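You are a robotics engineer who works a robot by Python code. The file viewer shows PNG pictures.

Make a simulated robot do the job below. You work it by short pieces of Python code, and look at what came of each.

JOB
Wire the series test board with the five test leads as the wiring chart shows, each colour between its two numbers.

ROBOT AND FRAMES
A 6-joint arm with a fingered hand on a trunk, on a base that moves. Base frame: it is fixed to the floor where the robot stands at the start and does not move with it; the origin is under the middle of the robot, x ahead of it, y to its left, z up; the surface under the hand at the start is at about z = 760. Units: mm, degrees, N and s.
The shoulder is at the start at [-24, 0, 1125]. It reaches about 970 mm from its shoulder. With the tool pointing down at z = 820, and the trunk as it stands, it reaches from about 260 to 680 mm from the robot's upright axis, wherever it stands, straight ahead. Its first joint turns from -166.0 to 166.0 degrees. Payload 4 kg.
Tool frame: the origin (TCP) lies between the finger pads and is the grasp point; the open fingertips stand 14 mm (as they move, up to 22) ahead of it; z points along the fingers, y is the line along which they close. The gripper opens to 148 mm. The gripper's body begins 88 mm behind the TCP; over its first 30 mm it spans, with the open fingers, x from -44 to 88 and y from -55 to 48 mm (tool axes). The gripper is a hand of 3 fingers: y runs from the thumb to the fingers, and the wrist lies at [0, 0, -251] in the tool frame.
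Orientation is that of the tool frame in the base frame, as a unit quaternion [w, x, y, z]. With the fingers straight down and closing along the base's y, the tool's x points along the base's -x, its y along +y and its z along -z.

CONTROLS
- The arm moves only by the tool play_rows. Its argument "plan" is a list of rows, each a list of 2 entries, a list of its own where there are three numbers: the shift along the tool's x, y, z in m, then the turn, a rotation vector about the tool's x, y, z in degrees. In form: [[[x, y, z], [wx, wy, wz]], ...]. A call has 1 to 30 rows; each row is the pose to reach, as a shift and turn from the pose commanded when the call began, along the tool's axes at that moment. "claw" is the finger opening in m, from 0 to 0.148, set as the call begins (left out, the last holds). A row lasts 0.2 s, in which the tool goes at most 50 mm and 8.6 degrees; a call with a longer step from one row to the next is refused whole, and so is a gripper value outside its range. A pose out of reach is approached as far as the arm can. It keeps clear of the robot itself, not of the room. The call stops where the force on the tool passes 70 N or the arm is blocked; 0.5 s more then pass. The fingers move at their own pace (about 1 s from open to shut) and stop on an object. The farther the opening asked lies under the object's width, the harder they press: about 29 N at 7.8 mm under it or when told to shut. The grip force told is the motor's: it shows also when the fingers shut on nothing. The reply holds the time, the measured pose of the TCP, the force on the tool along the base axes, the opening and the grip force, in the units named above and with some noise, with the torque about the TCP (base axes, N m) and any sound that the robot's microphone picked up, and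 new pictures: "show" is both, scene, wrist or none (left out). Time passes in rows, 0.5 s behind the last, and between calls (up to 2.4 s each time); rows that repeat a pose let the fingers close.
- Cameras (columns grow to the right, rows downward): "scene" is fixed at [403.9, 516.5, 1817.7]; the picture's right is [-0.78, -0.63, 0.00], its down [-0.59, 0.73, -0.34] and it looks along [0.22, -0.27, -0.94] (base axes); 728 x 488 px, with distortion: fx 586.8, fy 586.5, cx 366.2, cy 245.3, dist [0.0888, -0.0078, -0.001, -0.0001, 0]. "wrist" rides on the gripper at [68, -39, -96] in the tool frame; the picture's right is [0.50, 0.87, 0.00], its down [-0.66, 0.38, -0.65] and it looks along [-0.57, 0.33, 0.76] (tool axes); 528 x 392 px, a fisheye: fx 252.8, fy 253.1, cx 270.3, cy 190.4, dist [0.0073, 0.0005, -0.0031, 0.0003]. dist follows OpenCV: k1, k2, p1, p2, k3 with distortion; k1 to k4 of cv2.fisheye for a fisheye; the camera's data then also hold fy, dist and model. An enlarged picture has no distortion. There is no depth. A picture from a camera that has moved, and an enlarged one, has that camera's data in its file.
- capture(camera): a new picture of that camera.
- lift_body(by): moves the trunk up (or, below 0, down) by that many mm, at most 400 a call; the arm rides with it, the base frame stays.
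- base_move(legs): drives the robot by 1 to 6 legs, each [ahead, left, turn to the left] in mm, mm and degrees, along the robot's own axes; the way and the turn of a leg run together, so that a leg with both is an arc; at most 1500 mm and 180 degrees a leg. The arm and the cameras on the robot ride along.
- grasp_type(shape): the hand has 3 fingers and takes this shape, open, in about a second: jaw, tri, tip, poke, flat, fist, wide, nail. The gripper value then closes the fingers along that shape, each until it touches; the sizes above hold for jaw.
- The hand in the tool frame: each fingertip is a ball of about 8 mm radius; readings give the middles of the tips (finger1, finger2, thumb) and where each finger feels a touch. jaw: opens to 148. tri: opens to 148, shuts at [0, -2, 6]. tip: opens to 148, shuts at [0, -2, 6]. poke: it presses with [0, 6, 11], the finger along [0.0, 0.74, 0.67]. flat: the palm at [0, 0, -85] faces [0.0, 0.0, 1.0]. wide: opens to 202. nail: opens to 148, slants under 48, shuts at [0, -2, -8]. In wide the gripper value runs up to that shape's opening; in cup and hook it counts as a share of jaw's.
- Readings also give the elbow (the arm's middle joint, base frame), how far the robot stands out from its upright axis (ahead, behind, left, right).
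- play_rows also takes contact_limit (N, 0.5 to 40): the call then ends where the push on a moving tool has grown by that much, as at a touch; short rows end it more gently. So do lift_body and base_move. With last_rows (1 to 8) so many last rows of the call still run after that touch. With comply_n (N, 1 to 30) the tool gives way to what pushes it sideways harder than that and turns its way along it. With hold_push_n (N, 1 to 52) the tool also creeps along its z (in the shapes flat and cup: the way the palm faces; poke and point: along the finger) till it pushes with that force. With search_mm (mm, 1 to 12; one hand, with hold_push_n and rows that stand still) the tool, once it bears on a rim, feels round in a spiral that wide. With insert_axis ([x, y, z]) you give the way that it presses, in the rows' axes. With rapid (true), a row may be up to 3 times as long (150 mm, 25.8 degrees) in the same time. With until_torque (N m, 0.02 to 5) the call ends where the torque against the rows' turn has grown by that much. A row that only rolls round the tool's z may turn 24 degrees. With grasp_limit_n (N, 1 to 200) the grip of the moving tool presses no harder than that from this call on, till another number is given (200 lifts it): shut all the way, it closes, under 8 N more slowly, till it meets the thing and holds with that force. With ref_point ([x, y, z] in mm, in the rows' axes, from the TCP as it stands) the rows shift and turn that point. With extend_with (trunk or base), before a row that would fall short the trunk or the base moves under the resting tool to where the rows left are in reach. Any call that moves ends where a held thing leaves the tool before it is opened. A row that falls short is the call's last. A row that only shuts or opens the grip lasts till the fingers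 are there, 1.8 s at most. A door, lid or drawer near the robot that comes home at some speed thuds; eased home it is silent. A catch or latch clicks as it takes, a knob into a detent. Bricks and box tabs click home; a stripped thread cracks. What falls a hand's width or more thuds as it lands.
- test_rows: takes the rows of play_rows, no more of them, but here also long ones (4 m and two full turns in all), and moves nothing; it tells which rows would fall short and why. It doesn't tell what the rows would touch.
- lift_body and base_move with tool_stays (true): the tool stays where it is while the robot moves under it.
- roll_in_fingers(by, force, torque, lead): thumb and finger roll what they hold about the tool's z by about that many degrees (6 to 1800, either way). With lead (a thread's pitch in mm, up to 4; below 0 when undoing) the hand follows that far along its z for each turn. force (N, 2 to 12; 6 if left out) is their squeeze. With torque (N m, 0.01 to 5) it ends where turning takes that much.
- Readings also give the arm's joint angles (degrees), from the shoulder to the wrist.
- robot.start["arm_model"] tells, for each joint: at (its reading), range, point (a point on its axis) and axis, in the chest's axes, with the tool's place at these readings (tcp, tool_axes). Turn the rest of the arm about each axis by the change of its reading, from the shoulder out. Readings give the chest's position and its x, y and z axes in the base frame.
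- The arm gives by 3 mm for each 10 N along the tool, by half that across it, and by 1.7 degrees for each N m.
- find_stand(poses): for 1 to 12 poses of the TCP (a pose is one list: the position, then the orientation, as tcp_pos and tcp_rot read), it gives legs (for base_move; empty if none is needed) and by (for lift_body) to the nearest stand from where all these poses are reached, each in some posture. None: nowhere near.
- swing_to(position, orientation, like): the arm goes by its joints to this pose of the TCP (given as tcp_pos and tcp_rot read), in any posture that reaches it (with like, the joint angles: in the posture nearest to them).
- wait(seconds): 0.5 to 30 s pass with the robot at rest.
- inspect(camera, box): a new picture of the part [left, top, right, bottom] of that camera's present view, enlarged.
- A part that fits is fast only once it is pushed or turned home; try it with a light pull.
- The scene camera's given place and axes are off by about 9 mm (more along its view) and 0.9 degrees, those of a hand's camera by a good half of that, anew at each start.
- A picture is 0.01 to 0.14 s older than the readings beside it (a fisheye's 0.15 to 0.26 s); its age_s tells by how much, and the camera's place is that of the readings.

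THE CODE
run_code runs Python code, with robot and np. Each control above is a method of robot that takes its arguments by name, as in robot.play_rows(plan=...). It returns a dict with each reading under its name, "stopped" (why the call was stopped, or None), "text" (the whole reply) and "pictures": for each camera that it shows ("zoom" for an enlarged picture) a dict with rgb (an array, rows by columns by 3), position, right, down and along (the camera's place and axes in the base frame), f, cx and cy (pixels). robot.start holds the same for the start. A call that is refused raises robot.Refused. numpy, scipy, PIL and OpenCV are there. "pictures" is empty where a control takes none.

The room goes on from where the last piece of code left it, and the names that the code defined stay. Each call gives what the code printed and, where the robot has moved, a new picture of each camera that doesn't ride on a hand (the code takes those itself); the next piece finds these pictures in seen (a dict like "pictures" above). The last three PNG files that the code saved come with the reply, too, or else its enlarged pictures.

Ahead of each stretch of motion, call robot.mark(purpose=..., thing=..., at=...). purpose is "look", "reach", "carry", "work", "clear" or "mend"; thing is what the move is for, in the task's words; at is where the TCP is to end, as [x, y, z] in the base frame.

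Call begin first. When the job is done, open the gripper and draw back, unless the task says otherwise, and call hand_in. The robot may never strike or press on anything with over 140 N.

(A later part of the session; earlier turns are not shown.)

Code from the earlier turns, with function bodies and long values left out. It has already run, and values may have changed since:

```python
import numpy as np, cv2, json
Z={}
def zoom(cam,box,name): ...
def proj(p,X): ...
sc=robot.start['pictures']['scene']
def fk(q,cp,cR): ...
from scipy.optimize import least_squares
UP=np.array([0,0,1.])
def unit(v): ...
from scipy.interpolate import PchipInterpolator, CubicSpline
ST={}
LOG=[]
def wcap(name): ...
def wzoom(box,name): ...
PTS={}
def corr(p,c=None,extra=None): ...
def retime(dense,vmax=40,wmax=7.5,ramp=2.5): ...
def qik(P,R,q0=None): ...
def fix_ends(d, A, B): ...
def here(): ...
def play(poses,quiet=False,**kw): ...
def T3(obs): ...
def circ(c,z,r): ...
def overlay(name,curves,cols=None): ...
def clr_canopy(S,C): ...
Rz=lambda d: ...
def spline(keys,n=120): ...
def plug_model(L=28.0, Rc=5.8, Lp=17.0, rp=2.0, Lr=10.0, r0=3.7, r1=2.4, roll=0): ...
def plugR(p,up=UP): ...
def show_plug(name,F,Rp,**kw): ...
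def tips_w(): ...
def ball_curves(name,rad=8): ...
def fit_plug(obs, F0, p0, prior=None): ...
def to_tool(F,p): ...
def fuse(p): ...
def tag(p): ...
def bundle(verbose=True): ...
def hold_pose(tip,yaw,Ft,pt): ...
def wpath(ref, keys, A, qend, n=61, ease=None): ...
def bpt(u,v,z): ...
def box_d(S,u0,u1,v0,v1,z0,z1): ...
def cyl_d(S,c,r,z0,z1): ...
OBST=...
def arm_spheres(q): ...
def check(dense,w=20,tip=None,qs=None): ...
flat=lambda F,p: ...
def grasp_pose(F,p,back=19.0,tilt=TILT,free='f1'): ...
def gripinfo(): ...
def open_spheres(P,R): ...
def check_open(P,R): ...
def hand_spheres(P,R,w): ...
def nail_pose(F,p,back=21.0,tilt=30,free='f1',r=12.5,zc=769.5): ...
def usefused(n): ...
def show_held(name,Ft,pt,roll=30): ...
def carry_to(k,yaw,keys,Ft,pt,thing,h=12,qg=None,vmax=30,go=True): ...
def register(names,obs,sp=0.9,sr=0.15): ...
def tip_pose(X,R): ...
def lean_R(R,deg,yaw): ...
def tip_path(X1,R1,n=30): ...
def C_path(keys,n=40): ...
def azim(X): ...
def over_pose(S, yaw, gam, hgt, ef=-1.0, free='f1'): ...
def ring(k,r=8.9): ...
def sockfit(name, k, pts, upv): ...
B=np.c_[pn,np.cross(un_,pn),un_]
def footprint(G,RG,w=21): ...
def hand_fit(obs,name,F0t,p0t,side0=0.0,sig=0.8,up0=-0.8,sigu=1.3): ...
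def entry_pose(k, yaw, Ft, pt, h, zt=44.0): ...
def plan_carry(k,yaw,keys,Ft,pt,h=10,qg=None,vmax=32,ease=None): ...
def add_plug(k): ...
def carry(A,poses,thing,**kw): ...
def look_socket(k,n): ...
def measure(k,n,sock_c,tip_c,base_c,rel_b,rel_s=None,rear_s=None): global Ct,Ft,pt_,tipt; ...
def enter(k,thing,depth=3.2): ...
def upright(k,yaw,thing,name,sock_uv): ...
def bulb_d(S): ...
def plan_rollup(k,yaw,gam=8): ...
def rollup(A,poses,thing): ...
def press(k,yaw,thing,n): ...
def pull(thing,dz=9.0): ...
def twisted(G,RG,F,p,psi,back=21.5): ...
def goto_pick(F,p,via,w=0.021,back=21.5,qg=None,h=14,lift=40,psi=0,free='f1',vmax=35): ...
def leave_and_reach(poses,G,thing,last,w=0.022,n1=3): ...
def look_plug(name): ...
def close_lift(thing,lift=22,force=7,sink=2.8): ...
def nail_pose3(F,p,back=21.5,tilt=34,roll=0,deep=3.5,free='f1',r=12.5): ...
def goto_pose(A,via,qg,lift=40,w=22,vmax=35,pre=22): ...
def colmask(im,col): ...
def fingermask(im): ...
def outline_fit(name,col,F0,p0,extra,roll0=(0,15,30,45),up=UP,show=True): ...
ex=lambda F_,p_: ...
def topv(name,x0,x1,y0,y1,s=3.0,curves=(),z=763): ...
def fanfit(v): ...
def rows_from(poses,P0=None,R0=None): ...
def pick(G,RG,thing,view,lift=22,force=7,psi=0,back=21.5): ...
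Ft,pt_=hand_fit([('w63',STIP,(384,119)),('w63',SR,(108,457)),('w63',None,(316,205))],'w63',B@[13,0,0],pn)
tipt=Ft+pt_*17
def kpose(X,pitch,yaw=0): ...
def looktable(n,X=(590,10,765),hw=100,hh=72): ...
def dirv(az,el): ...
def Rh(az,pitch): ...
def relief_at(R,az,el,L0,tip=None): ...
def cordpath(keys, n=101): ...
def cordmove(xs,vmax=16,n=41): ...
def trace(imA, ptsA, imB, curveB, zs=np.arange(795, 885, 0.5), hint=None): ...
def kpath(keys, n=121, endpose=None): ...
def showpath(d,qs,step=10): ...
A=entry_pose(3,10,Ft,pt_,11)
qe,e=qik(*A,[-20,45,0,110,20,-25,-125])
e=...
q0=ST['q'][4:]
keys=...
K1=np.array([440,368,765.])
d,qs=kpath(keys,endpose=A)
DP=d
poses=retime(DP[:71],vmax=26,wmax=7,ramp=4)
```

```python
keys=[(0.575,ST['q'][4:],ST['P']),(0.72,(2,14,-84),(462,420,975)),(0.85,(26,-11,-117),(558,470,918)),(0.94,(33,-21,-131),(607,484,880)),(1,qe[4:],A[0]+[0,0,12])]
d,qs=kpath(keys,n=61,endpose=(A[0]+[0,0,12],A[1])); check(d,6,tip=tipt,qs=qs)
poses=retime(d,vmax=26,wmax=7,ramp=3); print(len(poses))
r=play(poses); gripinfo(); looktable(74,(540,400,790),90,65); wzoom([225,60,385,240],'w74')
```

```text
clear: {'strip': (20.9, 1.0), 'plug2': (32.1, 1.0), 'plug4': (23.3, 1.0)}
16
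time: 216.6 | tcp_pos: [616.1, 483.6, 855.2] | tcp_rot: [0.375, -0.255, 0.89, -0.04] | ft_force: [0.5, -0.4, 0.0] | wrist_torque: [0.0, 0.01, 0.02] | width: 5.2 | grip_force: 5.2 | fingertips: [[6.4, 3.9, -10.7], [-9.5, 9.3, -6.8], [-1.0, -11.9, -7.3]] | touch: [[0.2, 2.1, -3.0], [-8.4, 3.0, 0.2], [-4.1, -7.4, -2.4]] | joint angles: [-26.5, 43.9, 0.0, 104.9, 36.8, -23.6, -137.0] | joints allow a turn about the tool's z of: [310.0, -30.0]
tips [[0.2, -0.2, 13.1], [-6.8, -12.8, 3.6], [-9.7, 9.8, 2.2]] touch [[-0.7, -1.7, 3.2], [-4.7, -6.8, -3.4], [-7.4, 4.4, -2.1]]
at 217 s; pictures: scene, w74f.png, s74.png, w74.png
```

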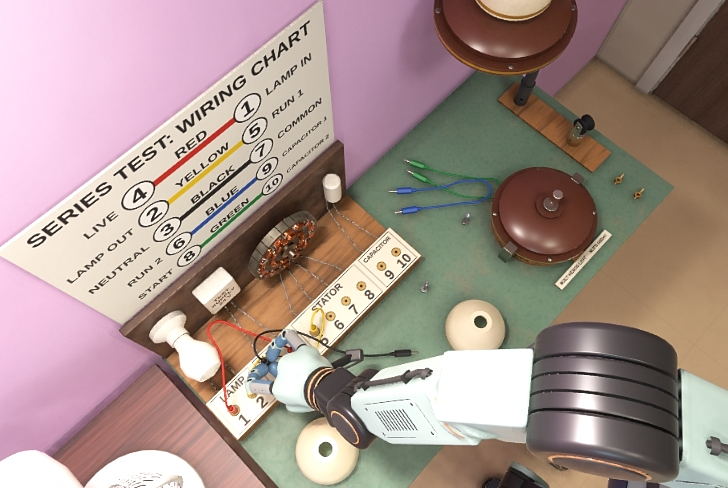

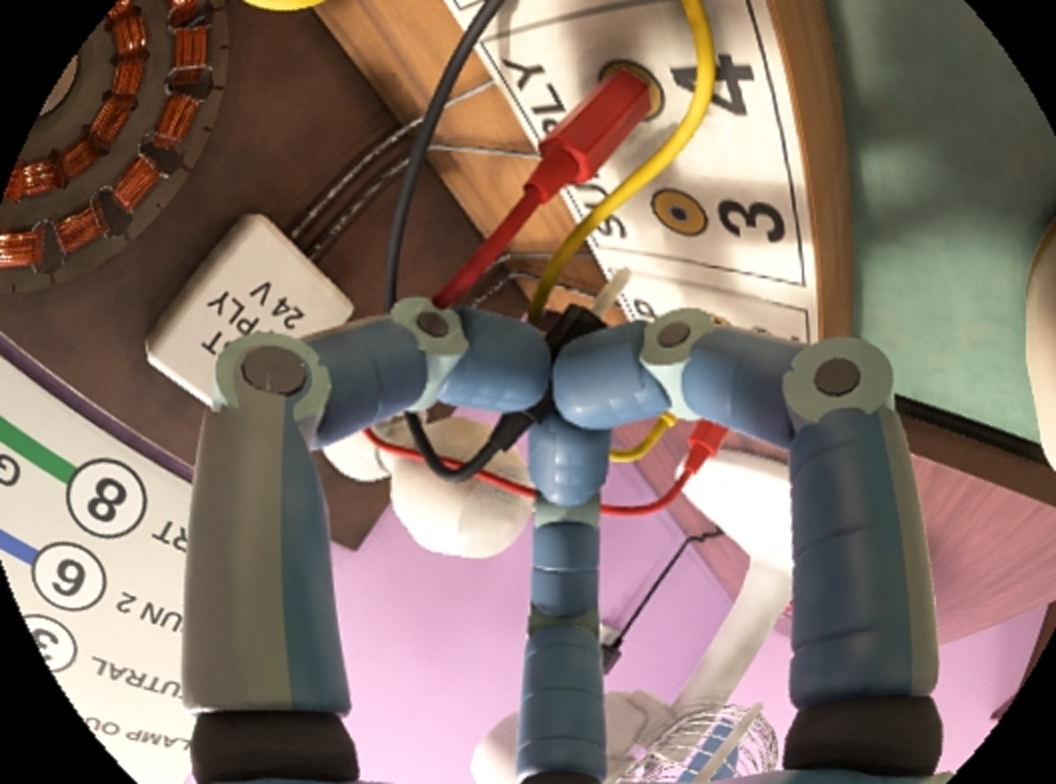

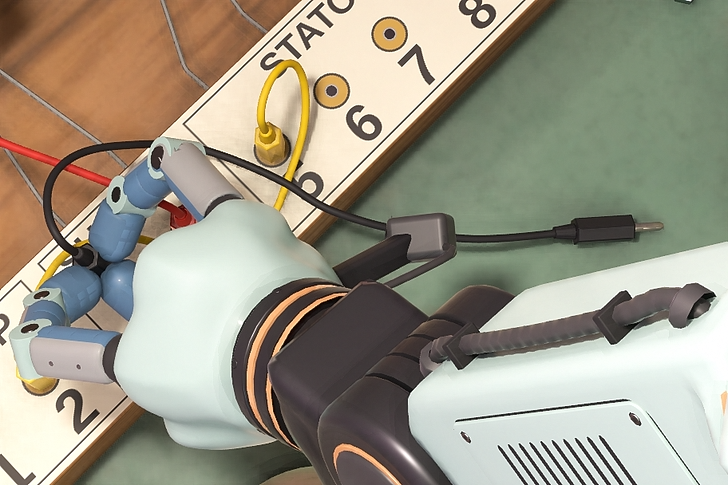

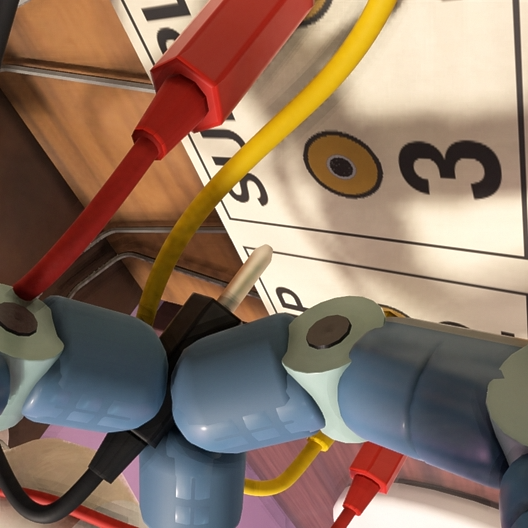

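```python
look_socket(3,75)
```

```text
w75b socket predicted at [482. -10.]
w75c socket predicted at [409.  94.]
at 217 s; pictures: w75b.png, w75c.png, s75.png
```

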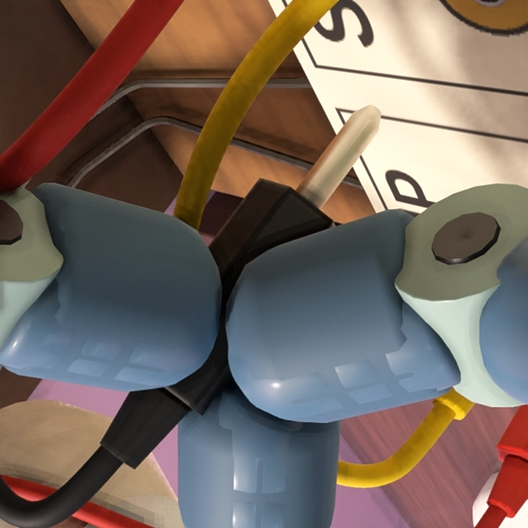

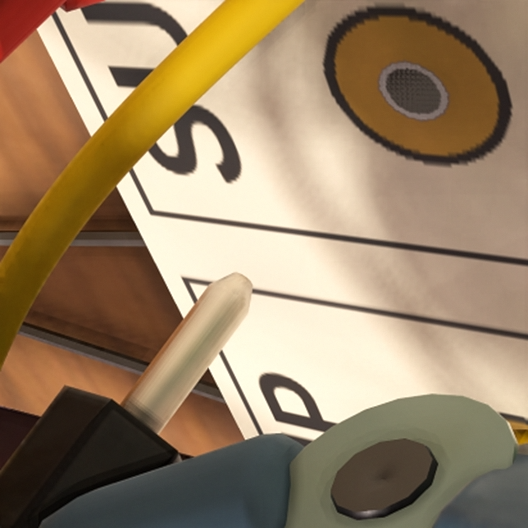

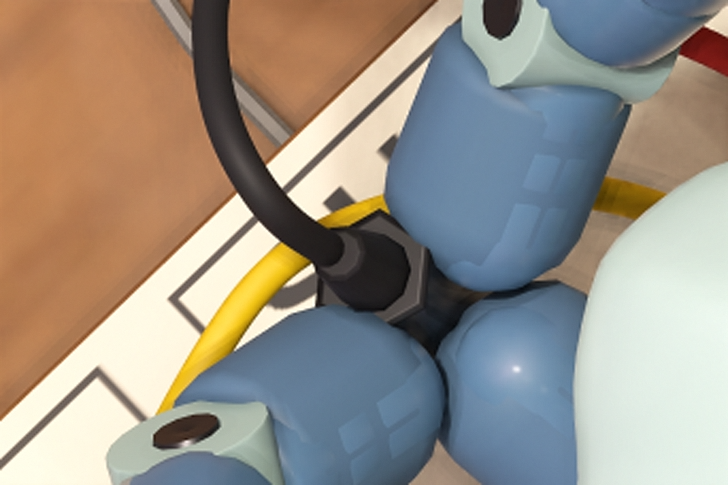

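```python
measure(3,75,(412,91),(240,276),(143,415),(116,457),(338,255),(373,267))
```

```text
reg [ 0.2   0.08  0.24  0.   -0.   -0.  ] [-0.03  0.03]
res [ 1.1  0.6  1.2 -0.2  0.4  0.6 -1.  -0.6  1.6  0.1 -0.1 -0. ] sd [0.39 0.36 0.35] [0.65 0.67]
face [14.9   3.43 -2.01] dir [ 0.98  0.17 -0.06] angle to z 53.3
tip-S [ 2.43 -1.66 23.26] dir [-0.14 -0.09 -0.99]
at 217 s; pictures: none, as the robot has not moved
```

```python
def enter(k,thing,depth=3.2):
    S=PTS['S%d'%k]; R0=ST['R']; X0=ST['P']+R0@tipt; pw=R0@pt_; pw=pw/abs(pw[2]); h0=X0[2]-S[2]
    hs=[z for z in np.arange(h0-3,5,-4.0)]+[3.5,1.8,0.6,-0.4,-1.4,-2.3,-depth]
    poses=[(S+(np.array([0,0,z]) if z>-1 else np.array([0,0,-1])+pw*(-z-1)*np.array([.5,.5,1]))-R0@tipt,R0) for z in hs]
    robot.mark(purpose='work',thing=thing,at=poses[-1][0].round().tolist())
    r=play(poses,contact_limit=2); gripinfo(); print('tip-S',ST['P']+ST['R']@tipt-S)
enter(3,'black test lead'); wzoom([225,110,345,240],'w76b'); wzoom([280,110,340,170],'w76c')
```

```text
time: 218.4 | tcp_pos: [614.3, 483.9, 836.5] | tcp_rot: [0.374, -0.255, 0.891, -0.041] | ft_force: [1.2, 0.9, 1.1] | wrist_torque: [-0.04, 0.03, 0.02] | width: 3.7 | grip_force: 6.9 | fingertips: [[4.2, 2.8, -11.6], [-9.5, 9.3, -6.8], [0.2, -11.1, -6.7]] | touch: [[-1.5, 0.5, -5.2], [-8.4, 3.7, 0.0], [-3.6, -5.3, -1.4]] | joint angles: [-26.6, 46.3, 0.0, 104.3, 34.8, -24.9, -134.8] | joints allow a turn about the tool's z of: [300.0, -40.0] | stopped in row 7: the force on the tool changed by as much as was asked; the commanded pose now lies on the row's line, as far along as the tool got
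tips [[-2.3, -0.3, 12.4], [-6.8, -12.8, 3.6], [-8.2, 9.7, 2.5]] touch [[-3.8, -1.2, 3.7], [-4.5, -7.4, -3.0], [-5.6, 2.8, -2.1]]
tip-S [ 0.73 -2.34  4.62]
at 218 s; pictures: scene, w76b.png, w76c.png
```

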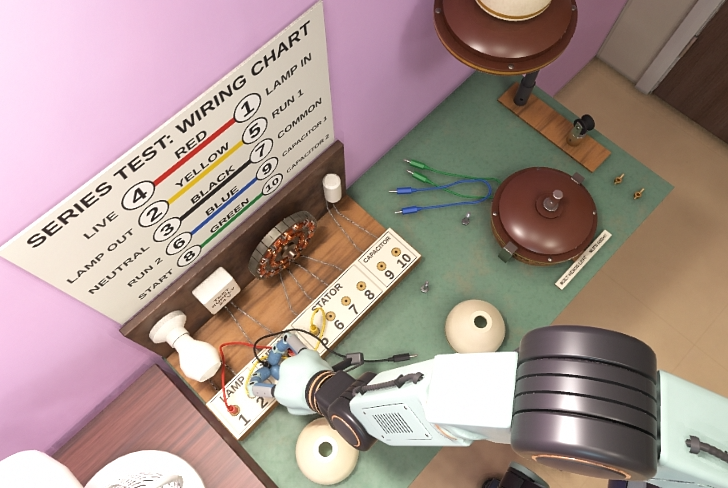

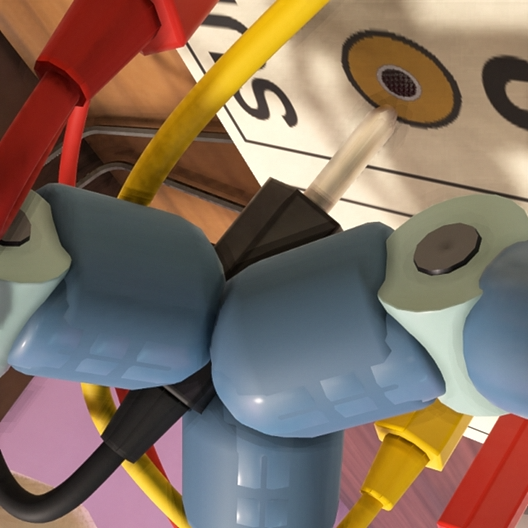

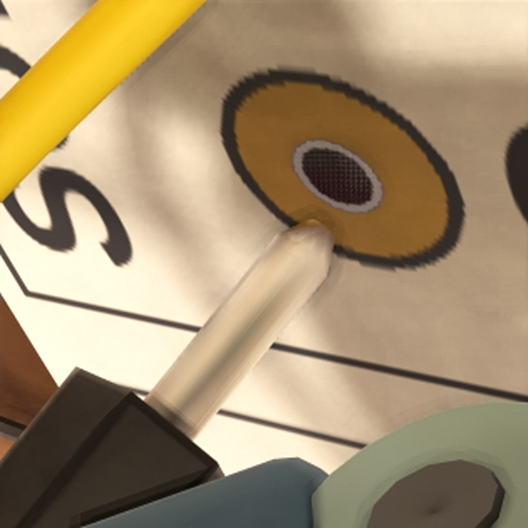

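```python
wcap('w76f'); X=ST['P']+ST['R']@(Ft-pt_*30); u=proj(corr(sc),X)[0]
zoom('scene',[int(u[0]-15),int(u[1]-11),int(u[0]+15),int(u[1]+11)],'s76')
zoom('scene',[int(u[0]-45),int(u[1]-45),int(u[0]+60),int(u[1]+35)],'s76w')
Z['w76b'],Z['w76c']
check([here()]*2,4)
```

```text
clear: {'strip': (13.9, 0.0), 'plug2': (18.3, 0.0), 'plug4': (8.2, 0.0)}
at 218 s; pictures: w76f.png, s76.png, s76w.png
```

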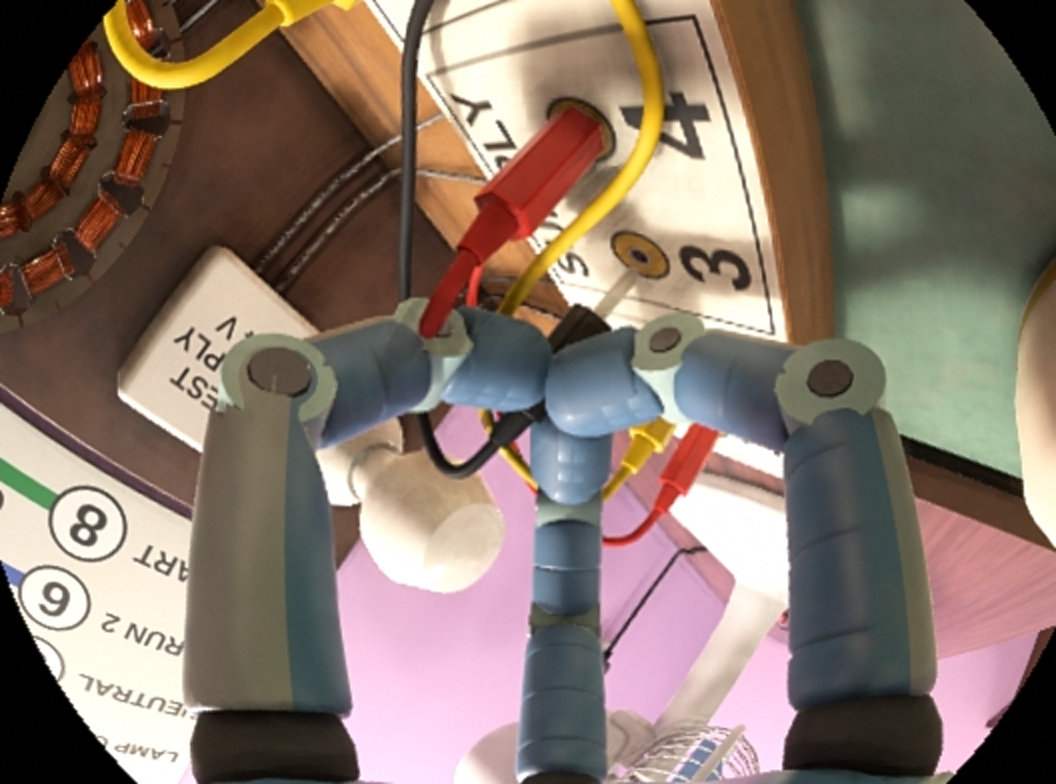

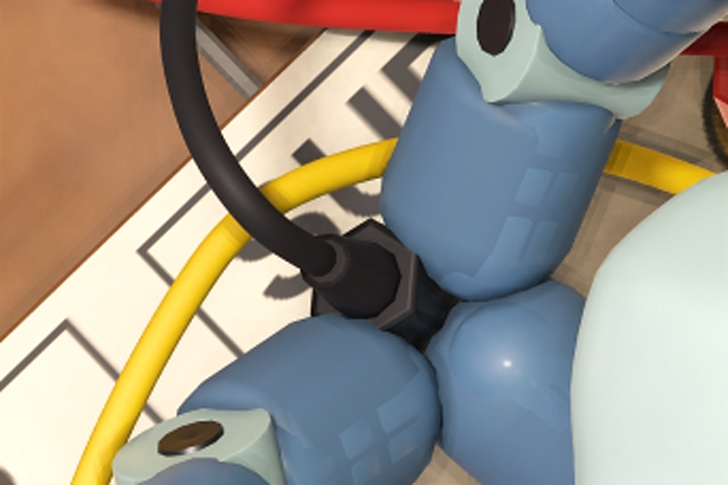

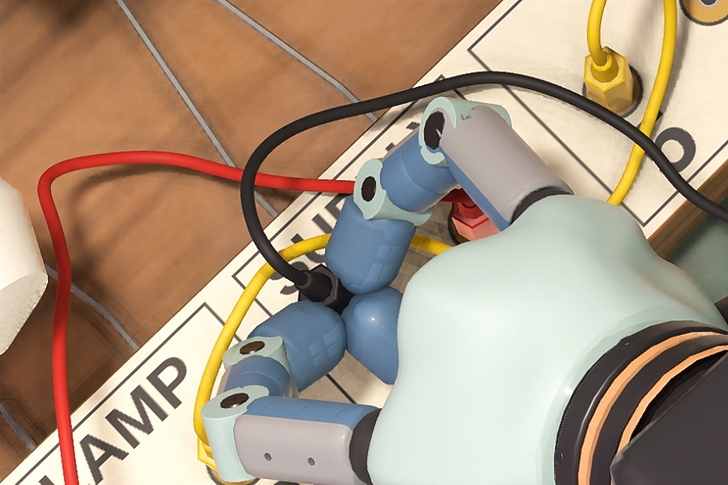

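```python
measure(3,76,(338,176),(315,223),(174,415),(118,447),(328,262),(365,277))
for k in (1,2,4,5): OBST['root%d'%k]=lambda S,k=k:cyl_d(S,PTS['S%d'%k],2.0,838,856)
S3=PTS['S3']
for dy in (0,5,10,15,20):
    R_=Rz(dy)@ST['R']
    for h_ in (3,-3,-7): P_=S3+[0,0,h_]-R_@tipt; print(dy,h_,end=' '); check([(P_,R_)]*2,4)
```

```text
reg [ 0.16  0.4   0.61  0.01 -0.   -0.  ] [-0.03  0.08]
res [ 1.6  1.3  1.7  1.2  1.   0.2 -1.   0.   0.9 -0.1  0.1 -0.1] sd [0.4  0.38 0.39] [0.69 0.69]
face [16.06  2.7  -1.67] dir [0.98 0.18 0.01] angle to z 56.9
tip-S [-1.44 -0.28  4.35] dir [-0.2  -0.1  -0.97]
0 3 clear: {'strip': (13.1, 0.0), 'plug2': (16.5, 0.0), 'plug4': (8.7, 0.0), 'root2': (9.7, 0.0), 'root4': (0.3, 0.0), 'root5': (34.0, 0.0)}
0 -3 clear: {'strip': (7.1, 0.0), 'base': (29.1, 0.0), 'plug2': (12.2, 0.0), 'plug4': (4.3, 0.0), 'root2': (6.9, 0.0), 'root4': (-2.8, 0.0), 'root5': (31.2, 0.0)}
0 -7 clear: {'strip': (3.1, 0.0), 'base': (25.1, 0.0), 'plug2': (9.8, 0.0), 'plug4': (1.8, 0.0), 'root2': (5.1, 0.0), 'root4': (-4.2, 0.0), 'root5': (29.7, 0.0)}
5 3 clear: {'strip': (13.1, 0.0), 'plug2': (16.3, 0.0), 'plug4': (10.1, 0.0), 'root2': (10.0, 0.0), 'root4': (2.9, 0.0)}
5 -3 clear: {'strip': (7.1, 0.0), 'base': (29.1, 0.0), 'plug2': (12.0, 0.0), 'plug4': (6.1, 0.0), 'root2': (7.7, 0.0), 'root4': (0.2, 0.0), 'root5': (32.6, 0.0)}
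5 -7 clear: {'strip': (3.1, 0.0), 'base': (25.1, 0.0), 'plug2': (9.6, 0.0), 'plug4': (3.6, 0.0), 'root2': (6.3, 0.0), 'root4': (-1.0, 0.0), 'root5': (31.1, 0.0)}
10 3 clear: {'strip': (13.1, 0.0), 'plug2': (16.5, 0.0), 'plug4': (11.6, 0.0), 'root2': (10.8, 0.0), 'root4': (5.6, 0.0)}
10 -3 clear: {'strip': (7.1, 0.0), 'base': (29.1, 0.0), 'plug2': (12.2, 0.0), 'plug4': (8.1, 0.0), 'root2': (8.9, 0.0), 'root4': (3.3, 0.0), 'root5': (34.6, 0.0)}
10 -7 clear: {'strip': (3.1, 0.0), 'base': (25.1, 0.0), 'plug2': (9.8, 0.0), 'plug4': (5.6, 0.0), 'root2': (8.1, 0.0), 'root4': (2.2, 0.0), 'root5': (33.1, 0.0)}
15 3 clear: {'strip': (13.1, 0.0), 'plug2': (17.0, 0.0), 'plug4': (13.3, 0.0), 'root2': (11.9, 0.0), 'root4': (8.3, 0.0)}
15 -3 clear: {'strip': (7.1, 0.0), 'base': (29.1, 0.0), 'plug2': (12.8, 0.0), 'plug4': (10.2, 0.0), 'root2': (10.7, 0.0), 'root4': (6.4, 0.0)}
15 -7 clear: {'strip': (3.1, 0.0), 'base': (25.1, 0.0), 'plug2': (10.5, 0.0), 'plug4': (7.9, 0.0), 'root2': (10.0, 0.0), 'root4': (5.5, 0.0), 'root5': (34.6, 0.0)}
20 3 clear: {'strip': (13.1, 0.0), 'plug2': (17.8, 0.0), 'plug4': (15.0, 0.0), 'root2': (13.3, 0.0), 'root4': (11.2, 0.0)}
20 -3 clear: {'strip': (7.1, 0.0), 'base': (29.1, 0.0), 'plug2': (13.7, 0.0), 'plug4': (12.3, 0.0), 'root2': (12.5, 0.0), 'root4': (9.5, 0.0), 'root5': (33.4, 0.0)}
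20 -7 clear: {'strip': (3.1, 0.0), 'base': (25.1, 0.0), 'plug5': (34.5, 0.0), 'plug2': (11.5, 0.0), 'plug4': (10.2, 0.0), 'root2': (12.2, 0.0), 'root4': (8.7, 0.0), 'root5': (32.6, 0.0)}
at 218 s; pictures: none, as the robot has not moved
```

```python
for dy in (12,15,18,20):
    R_=Rz(dy)@ST['R']; P_=S3+[0,0,0]-R_@tipt; print(dy,qik(P_,R_)[0].round(0))
dy=16; R0=ST['R']; X0=ST['P']+R0@tipt
poses=[(X0+(S3+[0,0,4.5]-X0)*t-Rz(dy*t)@R0@tipt,Rz(dy*t)@R0) for t in (0.12,0.36,0.64,0.88,1)]
print(robot.test_rows(plan=rows_from(poses))['text'].split('\n')[0]); q,e=qik(*poses[-1])
if q[6]>-169:
    robot.mark(purpose='work',thing='black test lead',at=poses[-1][0].round().tolist())
    r=play(poses); gripinfo(); look_socket(3,77)
```

```text
12 [ -22.   46.    0.  105.    6.  -23. -120.]
15 [ -21.   46.    0.  105.   -1.  -22. -116.]
18 [ -20.   46.    0.  105.   -9.  -22. -111.]
20 [ -20.   46.    0.  105.  -14.  -22. -108.]
every row is in reach
time: 219.9 | tcp_pos: [615.2, 487.0, 835.9] | tcp_rot: [0.377, -0.374, 0.848, 0.01] | ft_force: [0.2, -0.1, 0.3] | wrist_torque: [0.01, 0.02, -0.01] | width: 3.2 | grip_force: 4.2 | fingertips: [[3.4, 3.1, -10.7], [-8.6, 9.2, -6.3], [0.2, -11.1, -6.7]] | touch: [[-1.4, 0.9, -5.3], [-8.8, 3.1, -0.4], [-3.4, -5.7, -1.6]] | joint angles: [-21.2, 45.6, 0.0, 105.3, -3.0, -22.1, -114.5] | joints allow a turn about the tool's z of: [280.0, -60.0]
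tips [[-2.3, -1.0, 11.4], [-5.9, -12.3, 3.6], [-8.2, 9.7, 2.5]] touch [[-3.6, -1.5, 4.0], [-5.3, -7.1, -3.1], [-5.7, 3.2, -1.9]]
w77b socket predicted at [405.  87.]
w77c socket predicted at [289. 244.]
at 220 s; pictures: scene, w77b.png, w77c.png, s77.png
```

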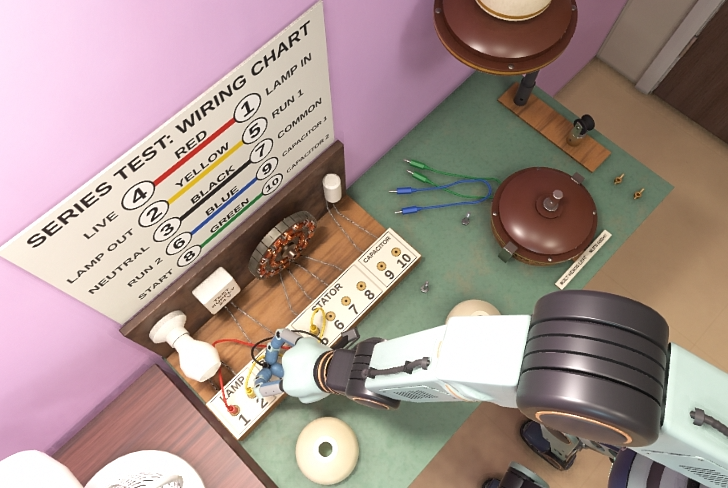

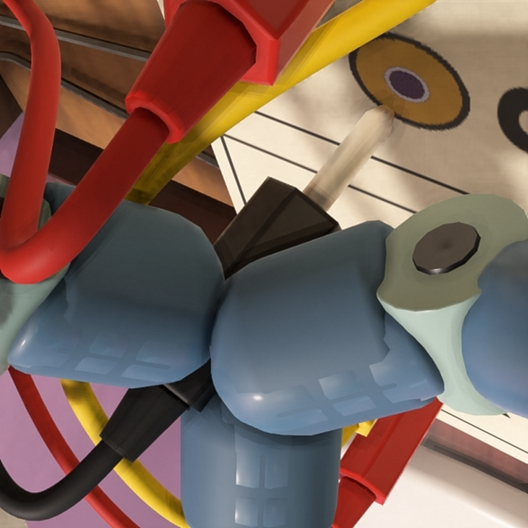

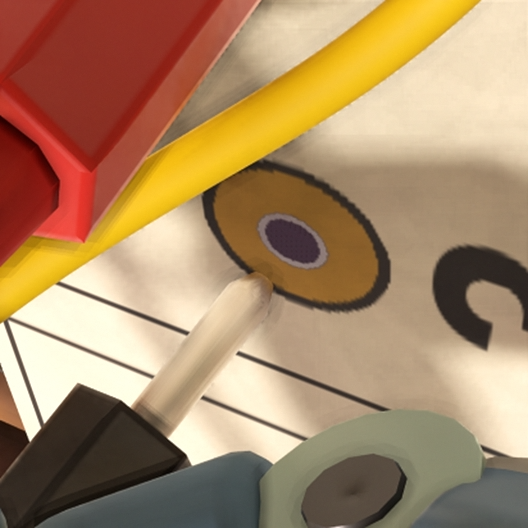

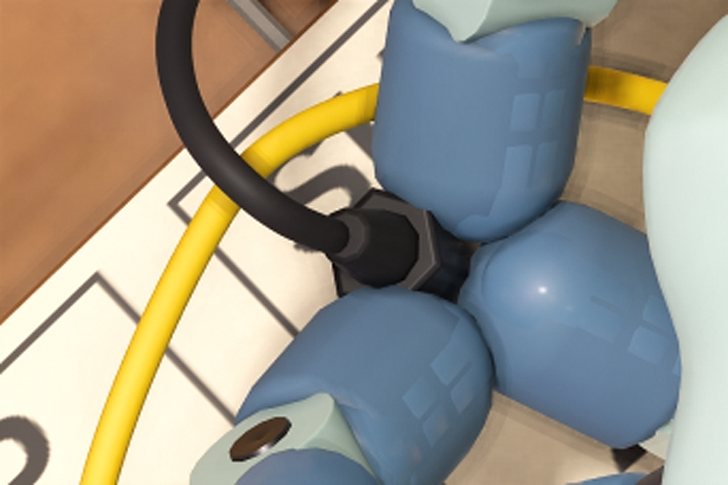

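```python
measure(3,77,(292,241),(262,274),(155,422),(117,446),(343,238),(386,246))
enter(3,'black test lead'); wzoom([225,110,345,240],'w78b'); wzoom([280,110,340,170],'w78c')
```

```text
reg [ 0.15  0.13  0.29  0.   -0.    0.  ] [-0.04  0.04]
res [ 2.2  1.   2.   0.3  1.4  1.1 -1.1 -1.2  1.4 -0.  -0.1  0. ] sd [0.3  0.48 0.38] [0.88 0.53]
face [15.84  3.07 -1.18] dir [0.99 0.17 0.01] angle to z 57.0
tip-S [-0.11 -0.22  3.99] dir [-0.17 -0.15 -0.97]
time: 221.6 | tcp_pos: [614.0, 487.6, 830.1] | tcp_rot: [0.377, -0.374, 0.848, 0.01] | ft_force: [1.3, -0.1, 0.7] | wrist_torque: [-0.04, 0.0, -0.01] | width: 3.2 | grip_force: 4.7 | fingertips: [[3.4, 3.1, -10.7], [-8.6, 9.2, -6.3], [0.2, -11.1, -6.7]] | touch: [[-0.6, 1.5, -4.5], [-7.4, 3.5, 0.2], [-3.4, -8.1, -0.7]] | joint angles: [-21.3, 46.5, 0.0, 105.2, -2.8, -22.8, -114.7] | joints allow a turn about the tool's z of: [280.0, -60.0]
tips [[-2.3, -1.0, 11.4], [-5.9, -12.3, 3.6], [-8.2, 9.7, 2.5]] touch [[-2.3, -1.6, 3.9], [-3.8, -6.7, -2.8], [-6.2, 5.3, -3.3]]
tip-S [-0.51  0.2  -2.29]
at 222 s; pictures: scene, w78b.png, w78c.png
```

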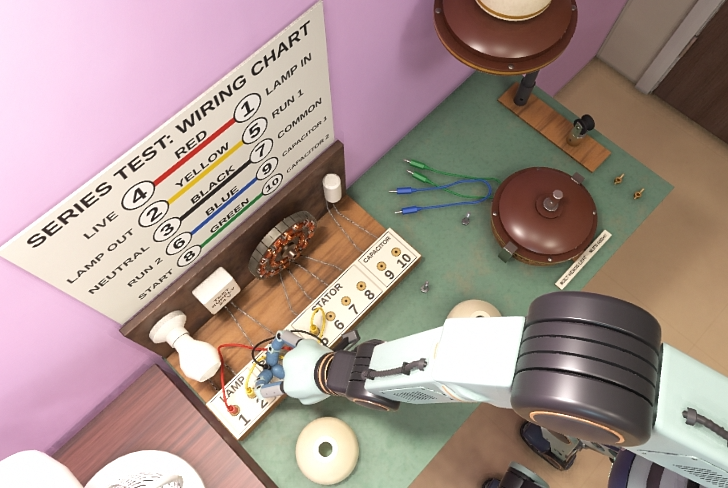

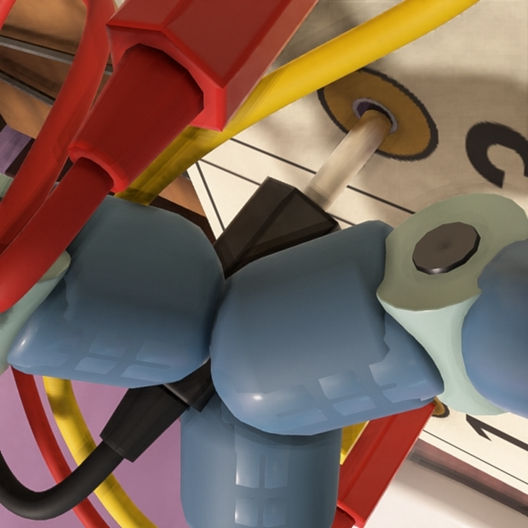

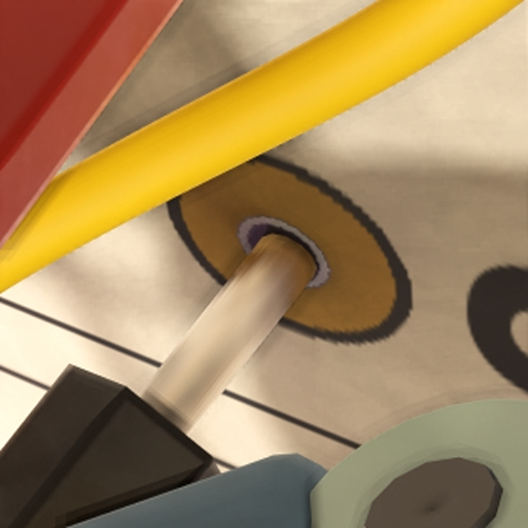

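```python
upright(3,26,'black test lead','w78c',(285,252)); wzoom([225,110,345,240],'w79b'); wcap('w79f')
X=ST['P']+ST['R']@(Ft-pt_*30); u=proj(corr(sc),X)[0]; zoom('scene',[int(u[0]-21),int(u[1]-15),int(u[0]+21),int(u[1]+15)],'s79')
```

```text
reg [ 0.1  -0.06 -0.   -0.   -0.    0.  ] [-0.01 -0.01]
C-S [ 5.54  5.61 35.48]
clear: {'strip': (5.9, 1.0), 'base': (27.9, 1.0), 'plug2': (13.1, 0.0), 'plug4': (2.2, 1.0), 'root2': (11.2, 0.0), 'root4': (1.5, 0.95), 'root5': (31.7, 1.0)}
time: 223.8 | tcp_pos: [610.2, 481.6, 827.1] | tcp_rot: [0.339, -0.382, 0.86, 0.012] | ft_force: [0.7, -0.6, -0.4] | wrist_torque: [-0.03, 0.04, 0.03] | width: 2.7 | grip_force: 7.0 | fingertips: [[3.4, 3.1, -10.7], [-10.0, 9.0, -6.5], [0.2, -11.1, -6.7]] | touch: [[-1.5, -0.3, -5.7], [-9.4, 2.9, -0.5], [-4.0, -7.2, -1.2]] | joint angles: [-20.9, 45.6, 0.0, 103.8, -4.3, -16.1, -113.5] | joints allow a turn about the tool's z of: [280.0, -60.0] | stopped in row 7: the force on the tool changed by as much as was asked; the commanded pose now lies on the row's line, as far along as the tool got
tips [[-2.3, -1.0, 11.4], [-7.1, -12.8, 3.1], [-8.2, 9.7, 2.5]] touch [[-4.4, -0.5, 3.9], [-5.8, -7.2, -3.3], [-6.5, 4.2, -3.0]]
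C-S [ 2.79  0.15 32.47]
at 225 s; pictures: scene, w79b.png, w79f.png, s79.png
```

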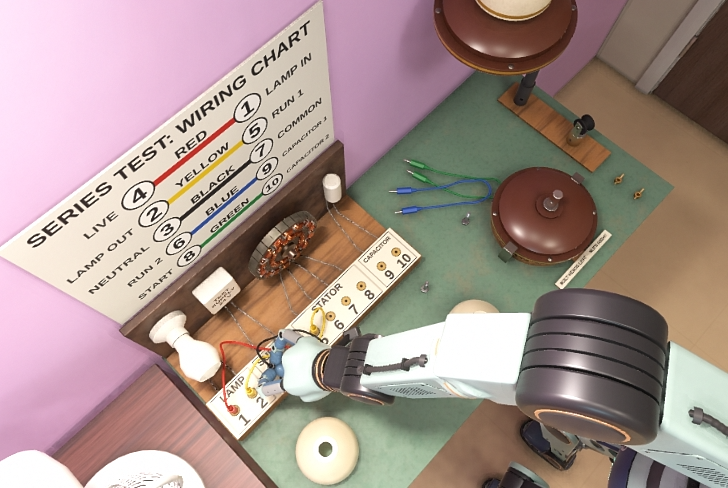

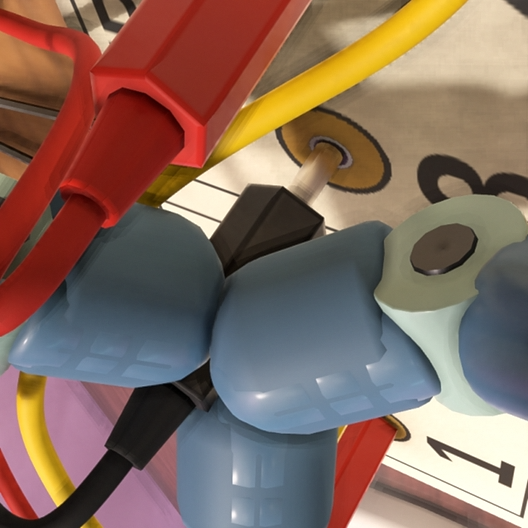

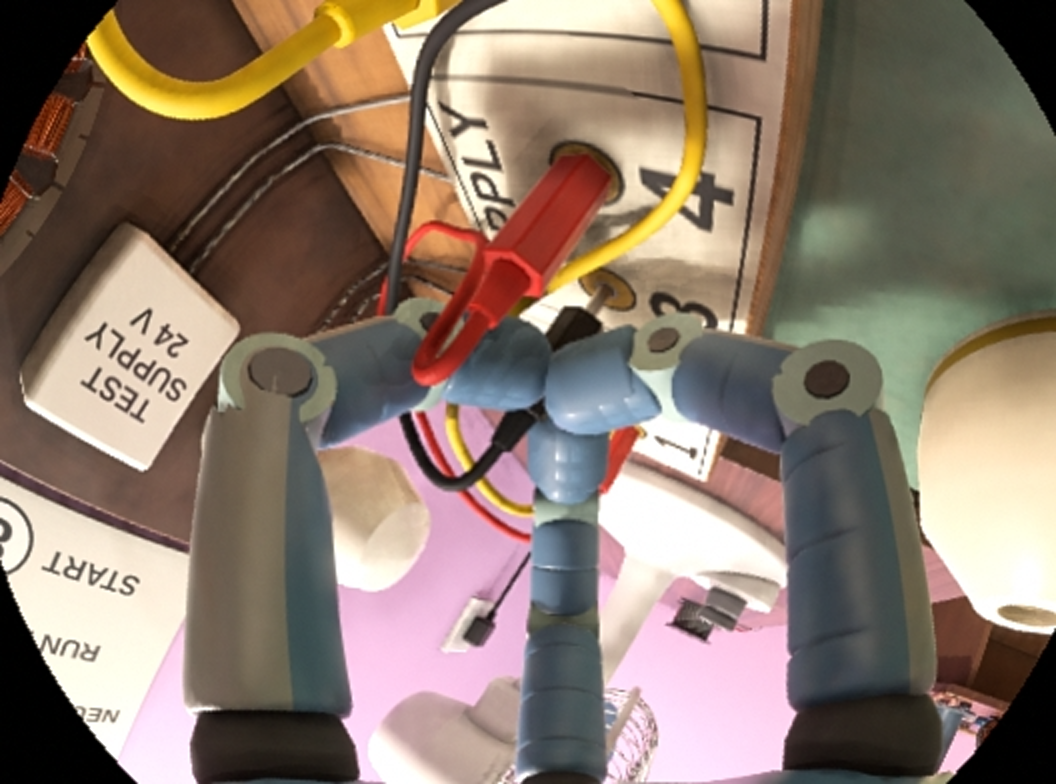

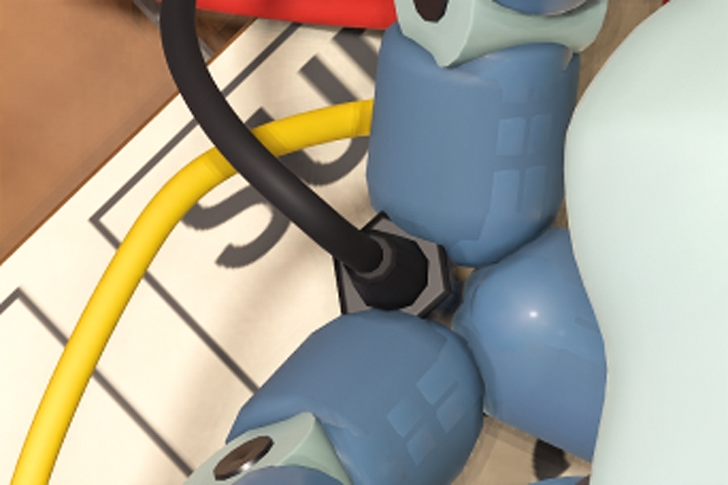

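```python
register(['w79b'],[('w79b','S3',(330,153))]); usefused('w79br')
for yaw in (0,40,44,48,52):
    print(yaw); A,poses=plan_rollup(3,yaw,9)
```

```text
reg [-0.    0.13  0.19  0.   -0.    0.  ] [-0.01  0.05]
0
[-23.74  52.51   0.    74.36 -10.68  38.35 -88.73] 0.0
clear: {'strip': (3.2, 0.0), 'base': (25.2, 0.0), 'lamp': (23.6, 1.0), 'plug2': (4.0, 0.93), 'plug1': (33.6, 1.0), 'plug4': (3.7, 1.0), 'root1': (29.5, 1.0), 'root2': (0.3, 0.75), 'root4': (7.1, 0.0), 'root5': (32.4, 0.0)}
clear: {'strip': (8.1, 0.0), 'base': (30.1, 0.0), 'lamp': (28.7, 0.0), 'plug2': (1.7, 0.0), 'plug1': (29.7, 0.0), 'plug4': (2.9, 0.0), 'root1': (29.0, 0.0), 'root2': (2.6, 0.0), 'root4': (7.6, 0.0)}
40
[ -21.24   52.23    0.     74.72    0.32   37.45 -139.37] 0.0
clear: {'strip': (3.2, 0.0), 'base': (25.2, 0.0), 'plug2': (4.0, 0.85), 'plug4': (5.1, 0.0), 'root1': (32.5, 1.0), 'root2': (5.9, 0.9), 'root4': (7.1, 0.0), 'root5': (32.4, 0.0)}
clear: {'strip': (8.1, 0.0), 'base': (30.1, 0.0), 'plug2': (3.4, 0.0), 'plug1': (32.6, 0.0), 'plug4': (9.9, 0.0), 'root1': (32.2, 0.0), 'root2': (6.3, 0.0), 'root4': (19.5, 0.0)}
44
[ -21.01   52.35    0.     74.42    1.37   37.87 -144.38] 0.0
clear: {'strip': (3.2, 0.0), 'base': (25.2, 0.0), 'plug2': (5.3, 0.68), 'plug4': (5.1, 0.0), 'root2': (7.8, 0.55), 'root4': (7.1, 0.0), 'root5': (32.4, 0.0)}
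clear: {'strip': (8.1, 0.0), 'base': (30.1, 0.0), 'plug2': (6.1, 0.0), 'plug4': (7.8, 0.0), 'root2': (9.7, 0.0), 'root4': (17.3, 0.0)}
48
[ -20.77   52.5     0.     74.07    2.37   38.36 -149.33] 0.0
clear: {'strip': (3.2, 0.0), 'base': (25.2, 0.0), 'plug2': (6.3, 0.57), 'plug4': (5.1, 0.0), 'root2': (8.8, 0.4), 'root4': (7.1, 0.0), 'root5': (32.4, 0.0)}
clear: {'strip': (8.1, 0.0), 'base': (30.1, 0.0), 'plug2': (8.8, 0.0), 'plug4': (5.6, 0.0), 'root2': (12.8, 0.0), 'root4': (14.8, 0.0)}
52
[ -20.55   52.67    0.     73.65    3.3    38.94 -154.21] 0.0
clear: {'strip': (3.2, 0.0), 'base': (25.2, 0.0), 'plug5': (34.4, 1.0), 'plug2': (7.0, 0.48), 'plug4': (3.6, 1.0), 'root2': (9.5, 0.3), 'root4': (7.1, 0.0), 'root5': (32.4, 0.0)}
clear: {'strip': (8.1, 0.0), 'base': (30.1, 0.0), 'plug5': (32.4, 0.0), 'plug2': (11.6, 0.0), 'plug4': (3.4, 0.0), 'root2': (15.9, 0.0), 'root4': (12.4, 0.0)}
at 225 s; pictures: none, as the robot has not moved
```

```python
A,poses=plan_rollup(3,46,9); print(len(poses),robot.test_rows(plan=rows_from(poses))['text'].split('\n')[0])
rollup(A,poses,'black test lead'); wzoom([225,110,345,240],'w80b'); wcap('w80f')
```

```text
[ -20.89   52.42    0.     74.25    1.88   38.11 -146.86] 0.0
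clear: {'strip': (3.2, 0.0), 'base': (25.2, 0.0), 'plug2': (5.8, 0.62), 'plug4': (5.1, 0.0), 'root2': (8.4, 0.48), 'root4': (7.1, 0.0), 'root5': (32.4, 0.0)}
clear: {'strip': (8.1, 0.0), 'base': (30.1, 0.0), 'plug2': (7.4, 0.0), 'plug4': (6.8, 0.0), 'root2': (11.3, 0.0), 'root4': (16.1, 0.0)}
10 every row is in reach
rolled [-0.65 -0.41  0.66] None [-0.4, -0.6, 0.2]
at 228 s; pictures: scene, w80b.png, w80f.png
```

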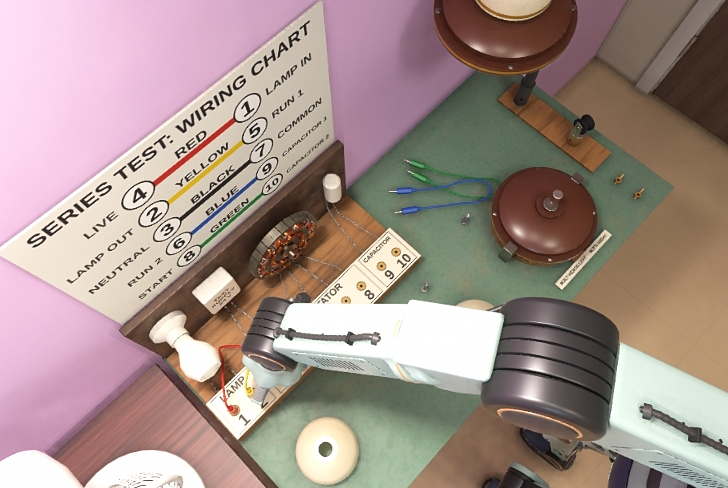

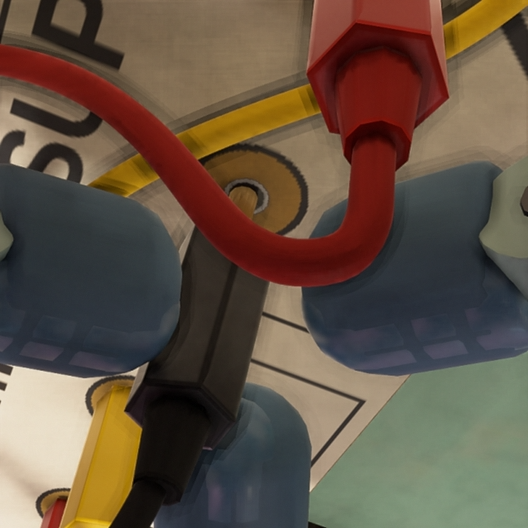

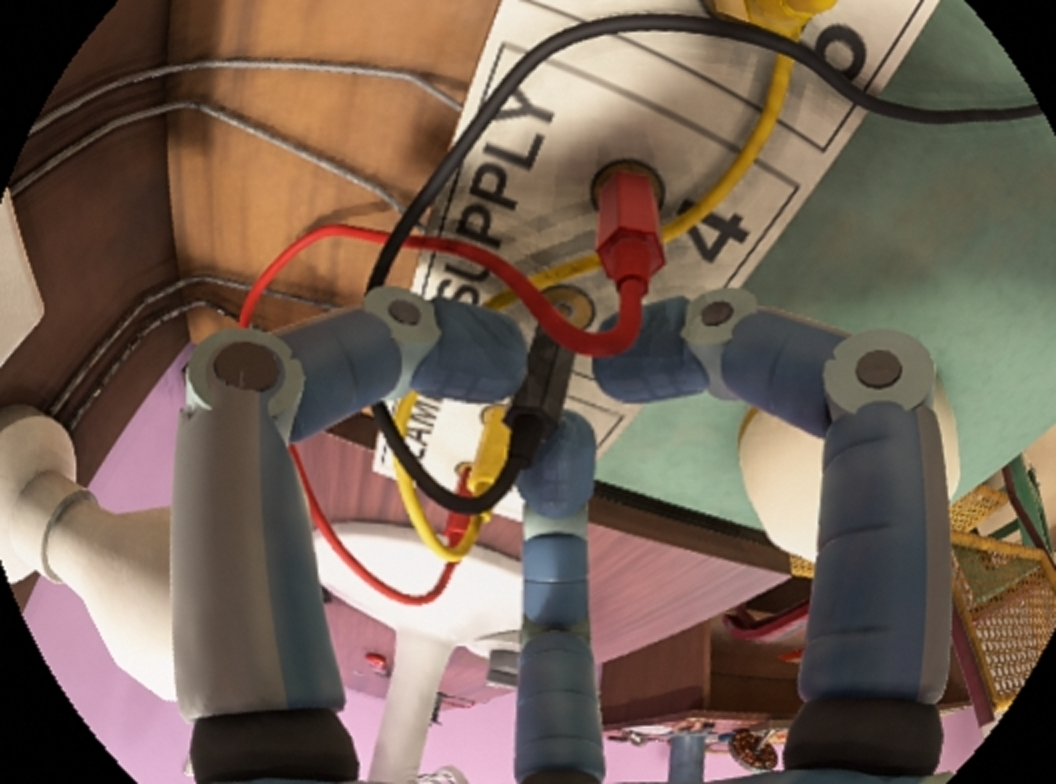

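```python
def press(k,yaw,thing,n,lim=24):
    r=play([here()]*2,claw=0.0,grasp_limit_n=26,quiet=True); print('grip',r['grip_force'],r['ft_force'],r['fingertips'])
    P0,R0=here(); h_=np.array([np.cos(np.radians(yaw)),np.sin(np.radians(yaw)),0])
    robot.mark(purpose='work',thing=thing,at=(P0-[0,0,11]).round().tolist())
    r=play([(P0-[0,0,dz]-h_*min(dz/4,1.5),R0) for dz in list(np.arange(2,12.1,2))+list(np.arange(13.5,21.1,1.5))],contact_limit=lim); print('went',ST['P']-P0,'above panel',ST['P'][2]-PTS['S%d'%k][2])
    wzoom([225,110,345,240],'w%s'%n); return r
r=press(3,46,'black test lead',81)
```

```text
grip 17.4 [-1.2, -1.1, -0.2] [[6.7, 3.4, -8.1], [-12.2, 8.3, -7.7], [0.2, -14.7, -7.8]]
time: 230.8 | tcp_pos: [609.2, 481.0, 811.6] | tcp_rot: [0.078, -0.611, 0.788, 0.01] | ft_force: [0.3, -0.1, 0.5] | wrist_torque: [0.01, 0.0, 0.02] | width: 0.0 | grip_force: 26.3 | fingertips: [[6.2, 4.8, -6.7], [-4.8, 4.3, -6.6], [0.4, -5.2, -6.8]] | joint angles: [-21.1, 53.5, 0.0, 74.2, 1.5, 37.1, -146.1] | joints allow a turn about the tool's z of: [320.0, -20.0] | stopped in row 8: the held thing left the tool; the commanded pose is now the measured one
went [  0.4  -1.5 -11.2] above panel 11.723497995217713
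at 231 s; pictures: scene, w81.png
```

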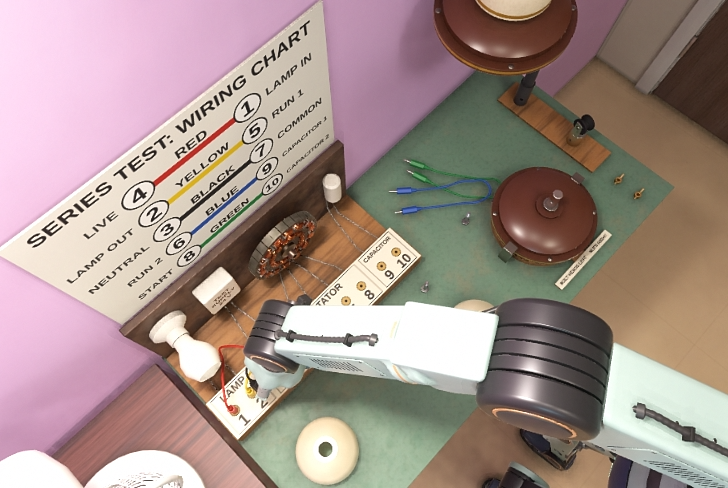

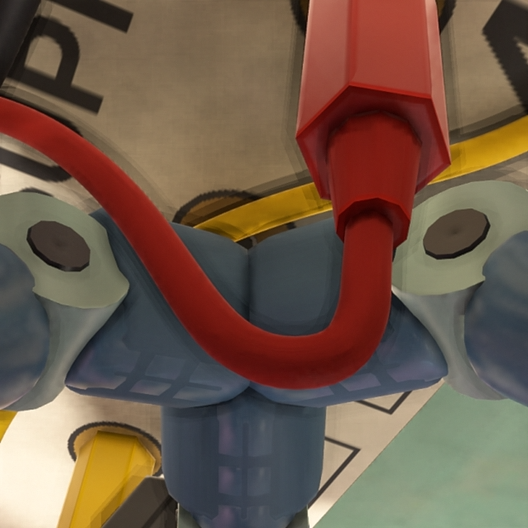

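```python
wcap('w81f'); wzoom([130,140,300,330],'w81z')
u=proj(corr(sc),PTS['S3'])[0]; zoom('scene',[int(u[0]-70),int(u[1]-60),int(u[0]+80),int(u[1]+50)],'s81')
print(LOG[-2]['text'])
```

```text
time: 228.9
tcp_pos: [608.8, 482.5, 822.8]
tcp_rot: [0.077, -0.611, 0.788, 0.01]
ft_force: [-1.2, -1.1, -0.2]
mean force: [-0.24, -0.16, 0.33]
wrist_torque: [-0.03, -0.02, 0.0]
width: 9.3
grip_force: 17.4
shape: nail
fingertips: [[6.7, 3.4, -8.1], [-12.2, 8.3, -7.7], [0.2, -14.7, -7.8]]
touch: [[2.0, -0.1, -1.2], [-9.4, 1.5, -5.9], [-3.2, -8.0, -8.7]]
joint angles: [-21.1, 52.4, 0.0, 74.3, 1.4, 38.1, -146.0]
elbow: [326.7, 346.7, 1285.1]
joints allow a turn about the tool's z of: [320.0, -20.0]
trunk travel left (down, up): [-275.0, 42.0]
robot x, y, heading: [29.0, 233.4, -0.2]
stands out: [644.0, 278.0, 341.0, 260.0]
chest position: [-24.2, 232.9, 1129.3]
chest axes: [[0.9912, 0.0, -0.1321], [0.0001, 1.0, 0.0002], [0.1321, -0.0002, 0.9912]]
at 234 s; pictures: w81f.png, w81z.png, s81.png
```

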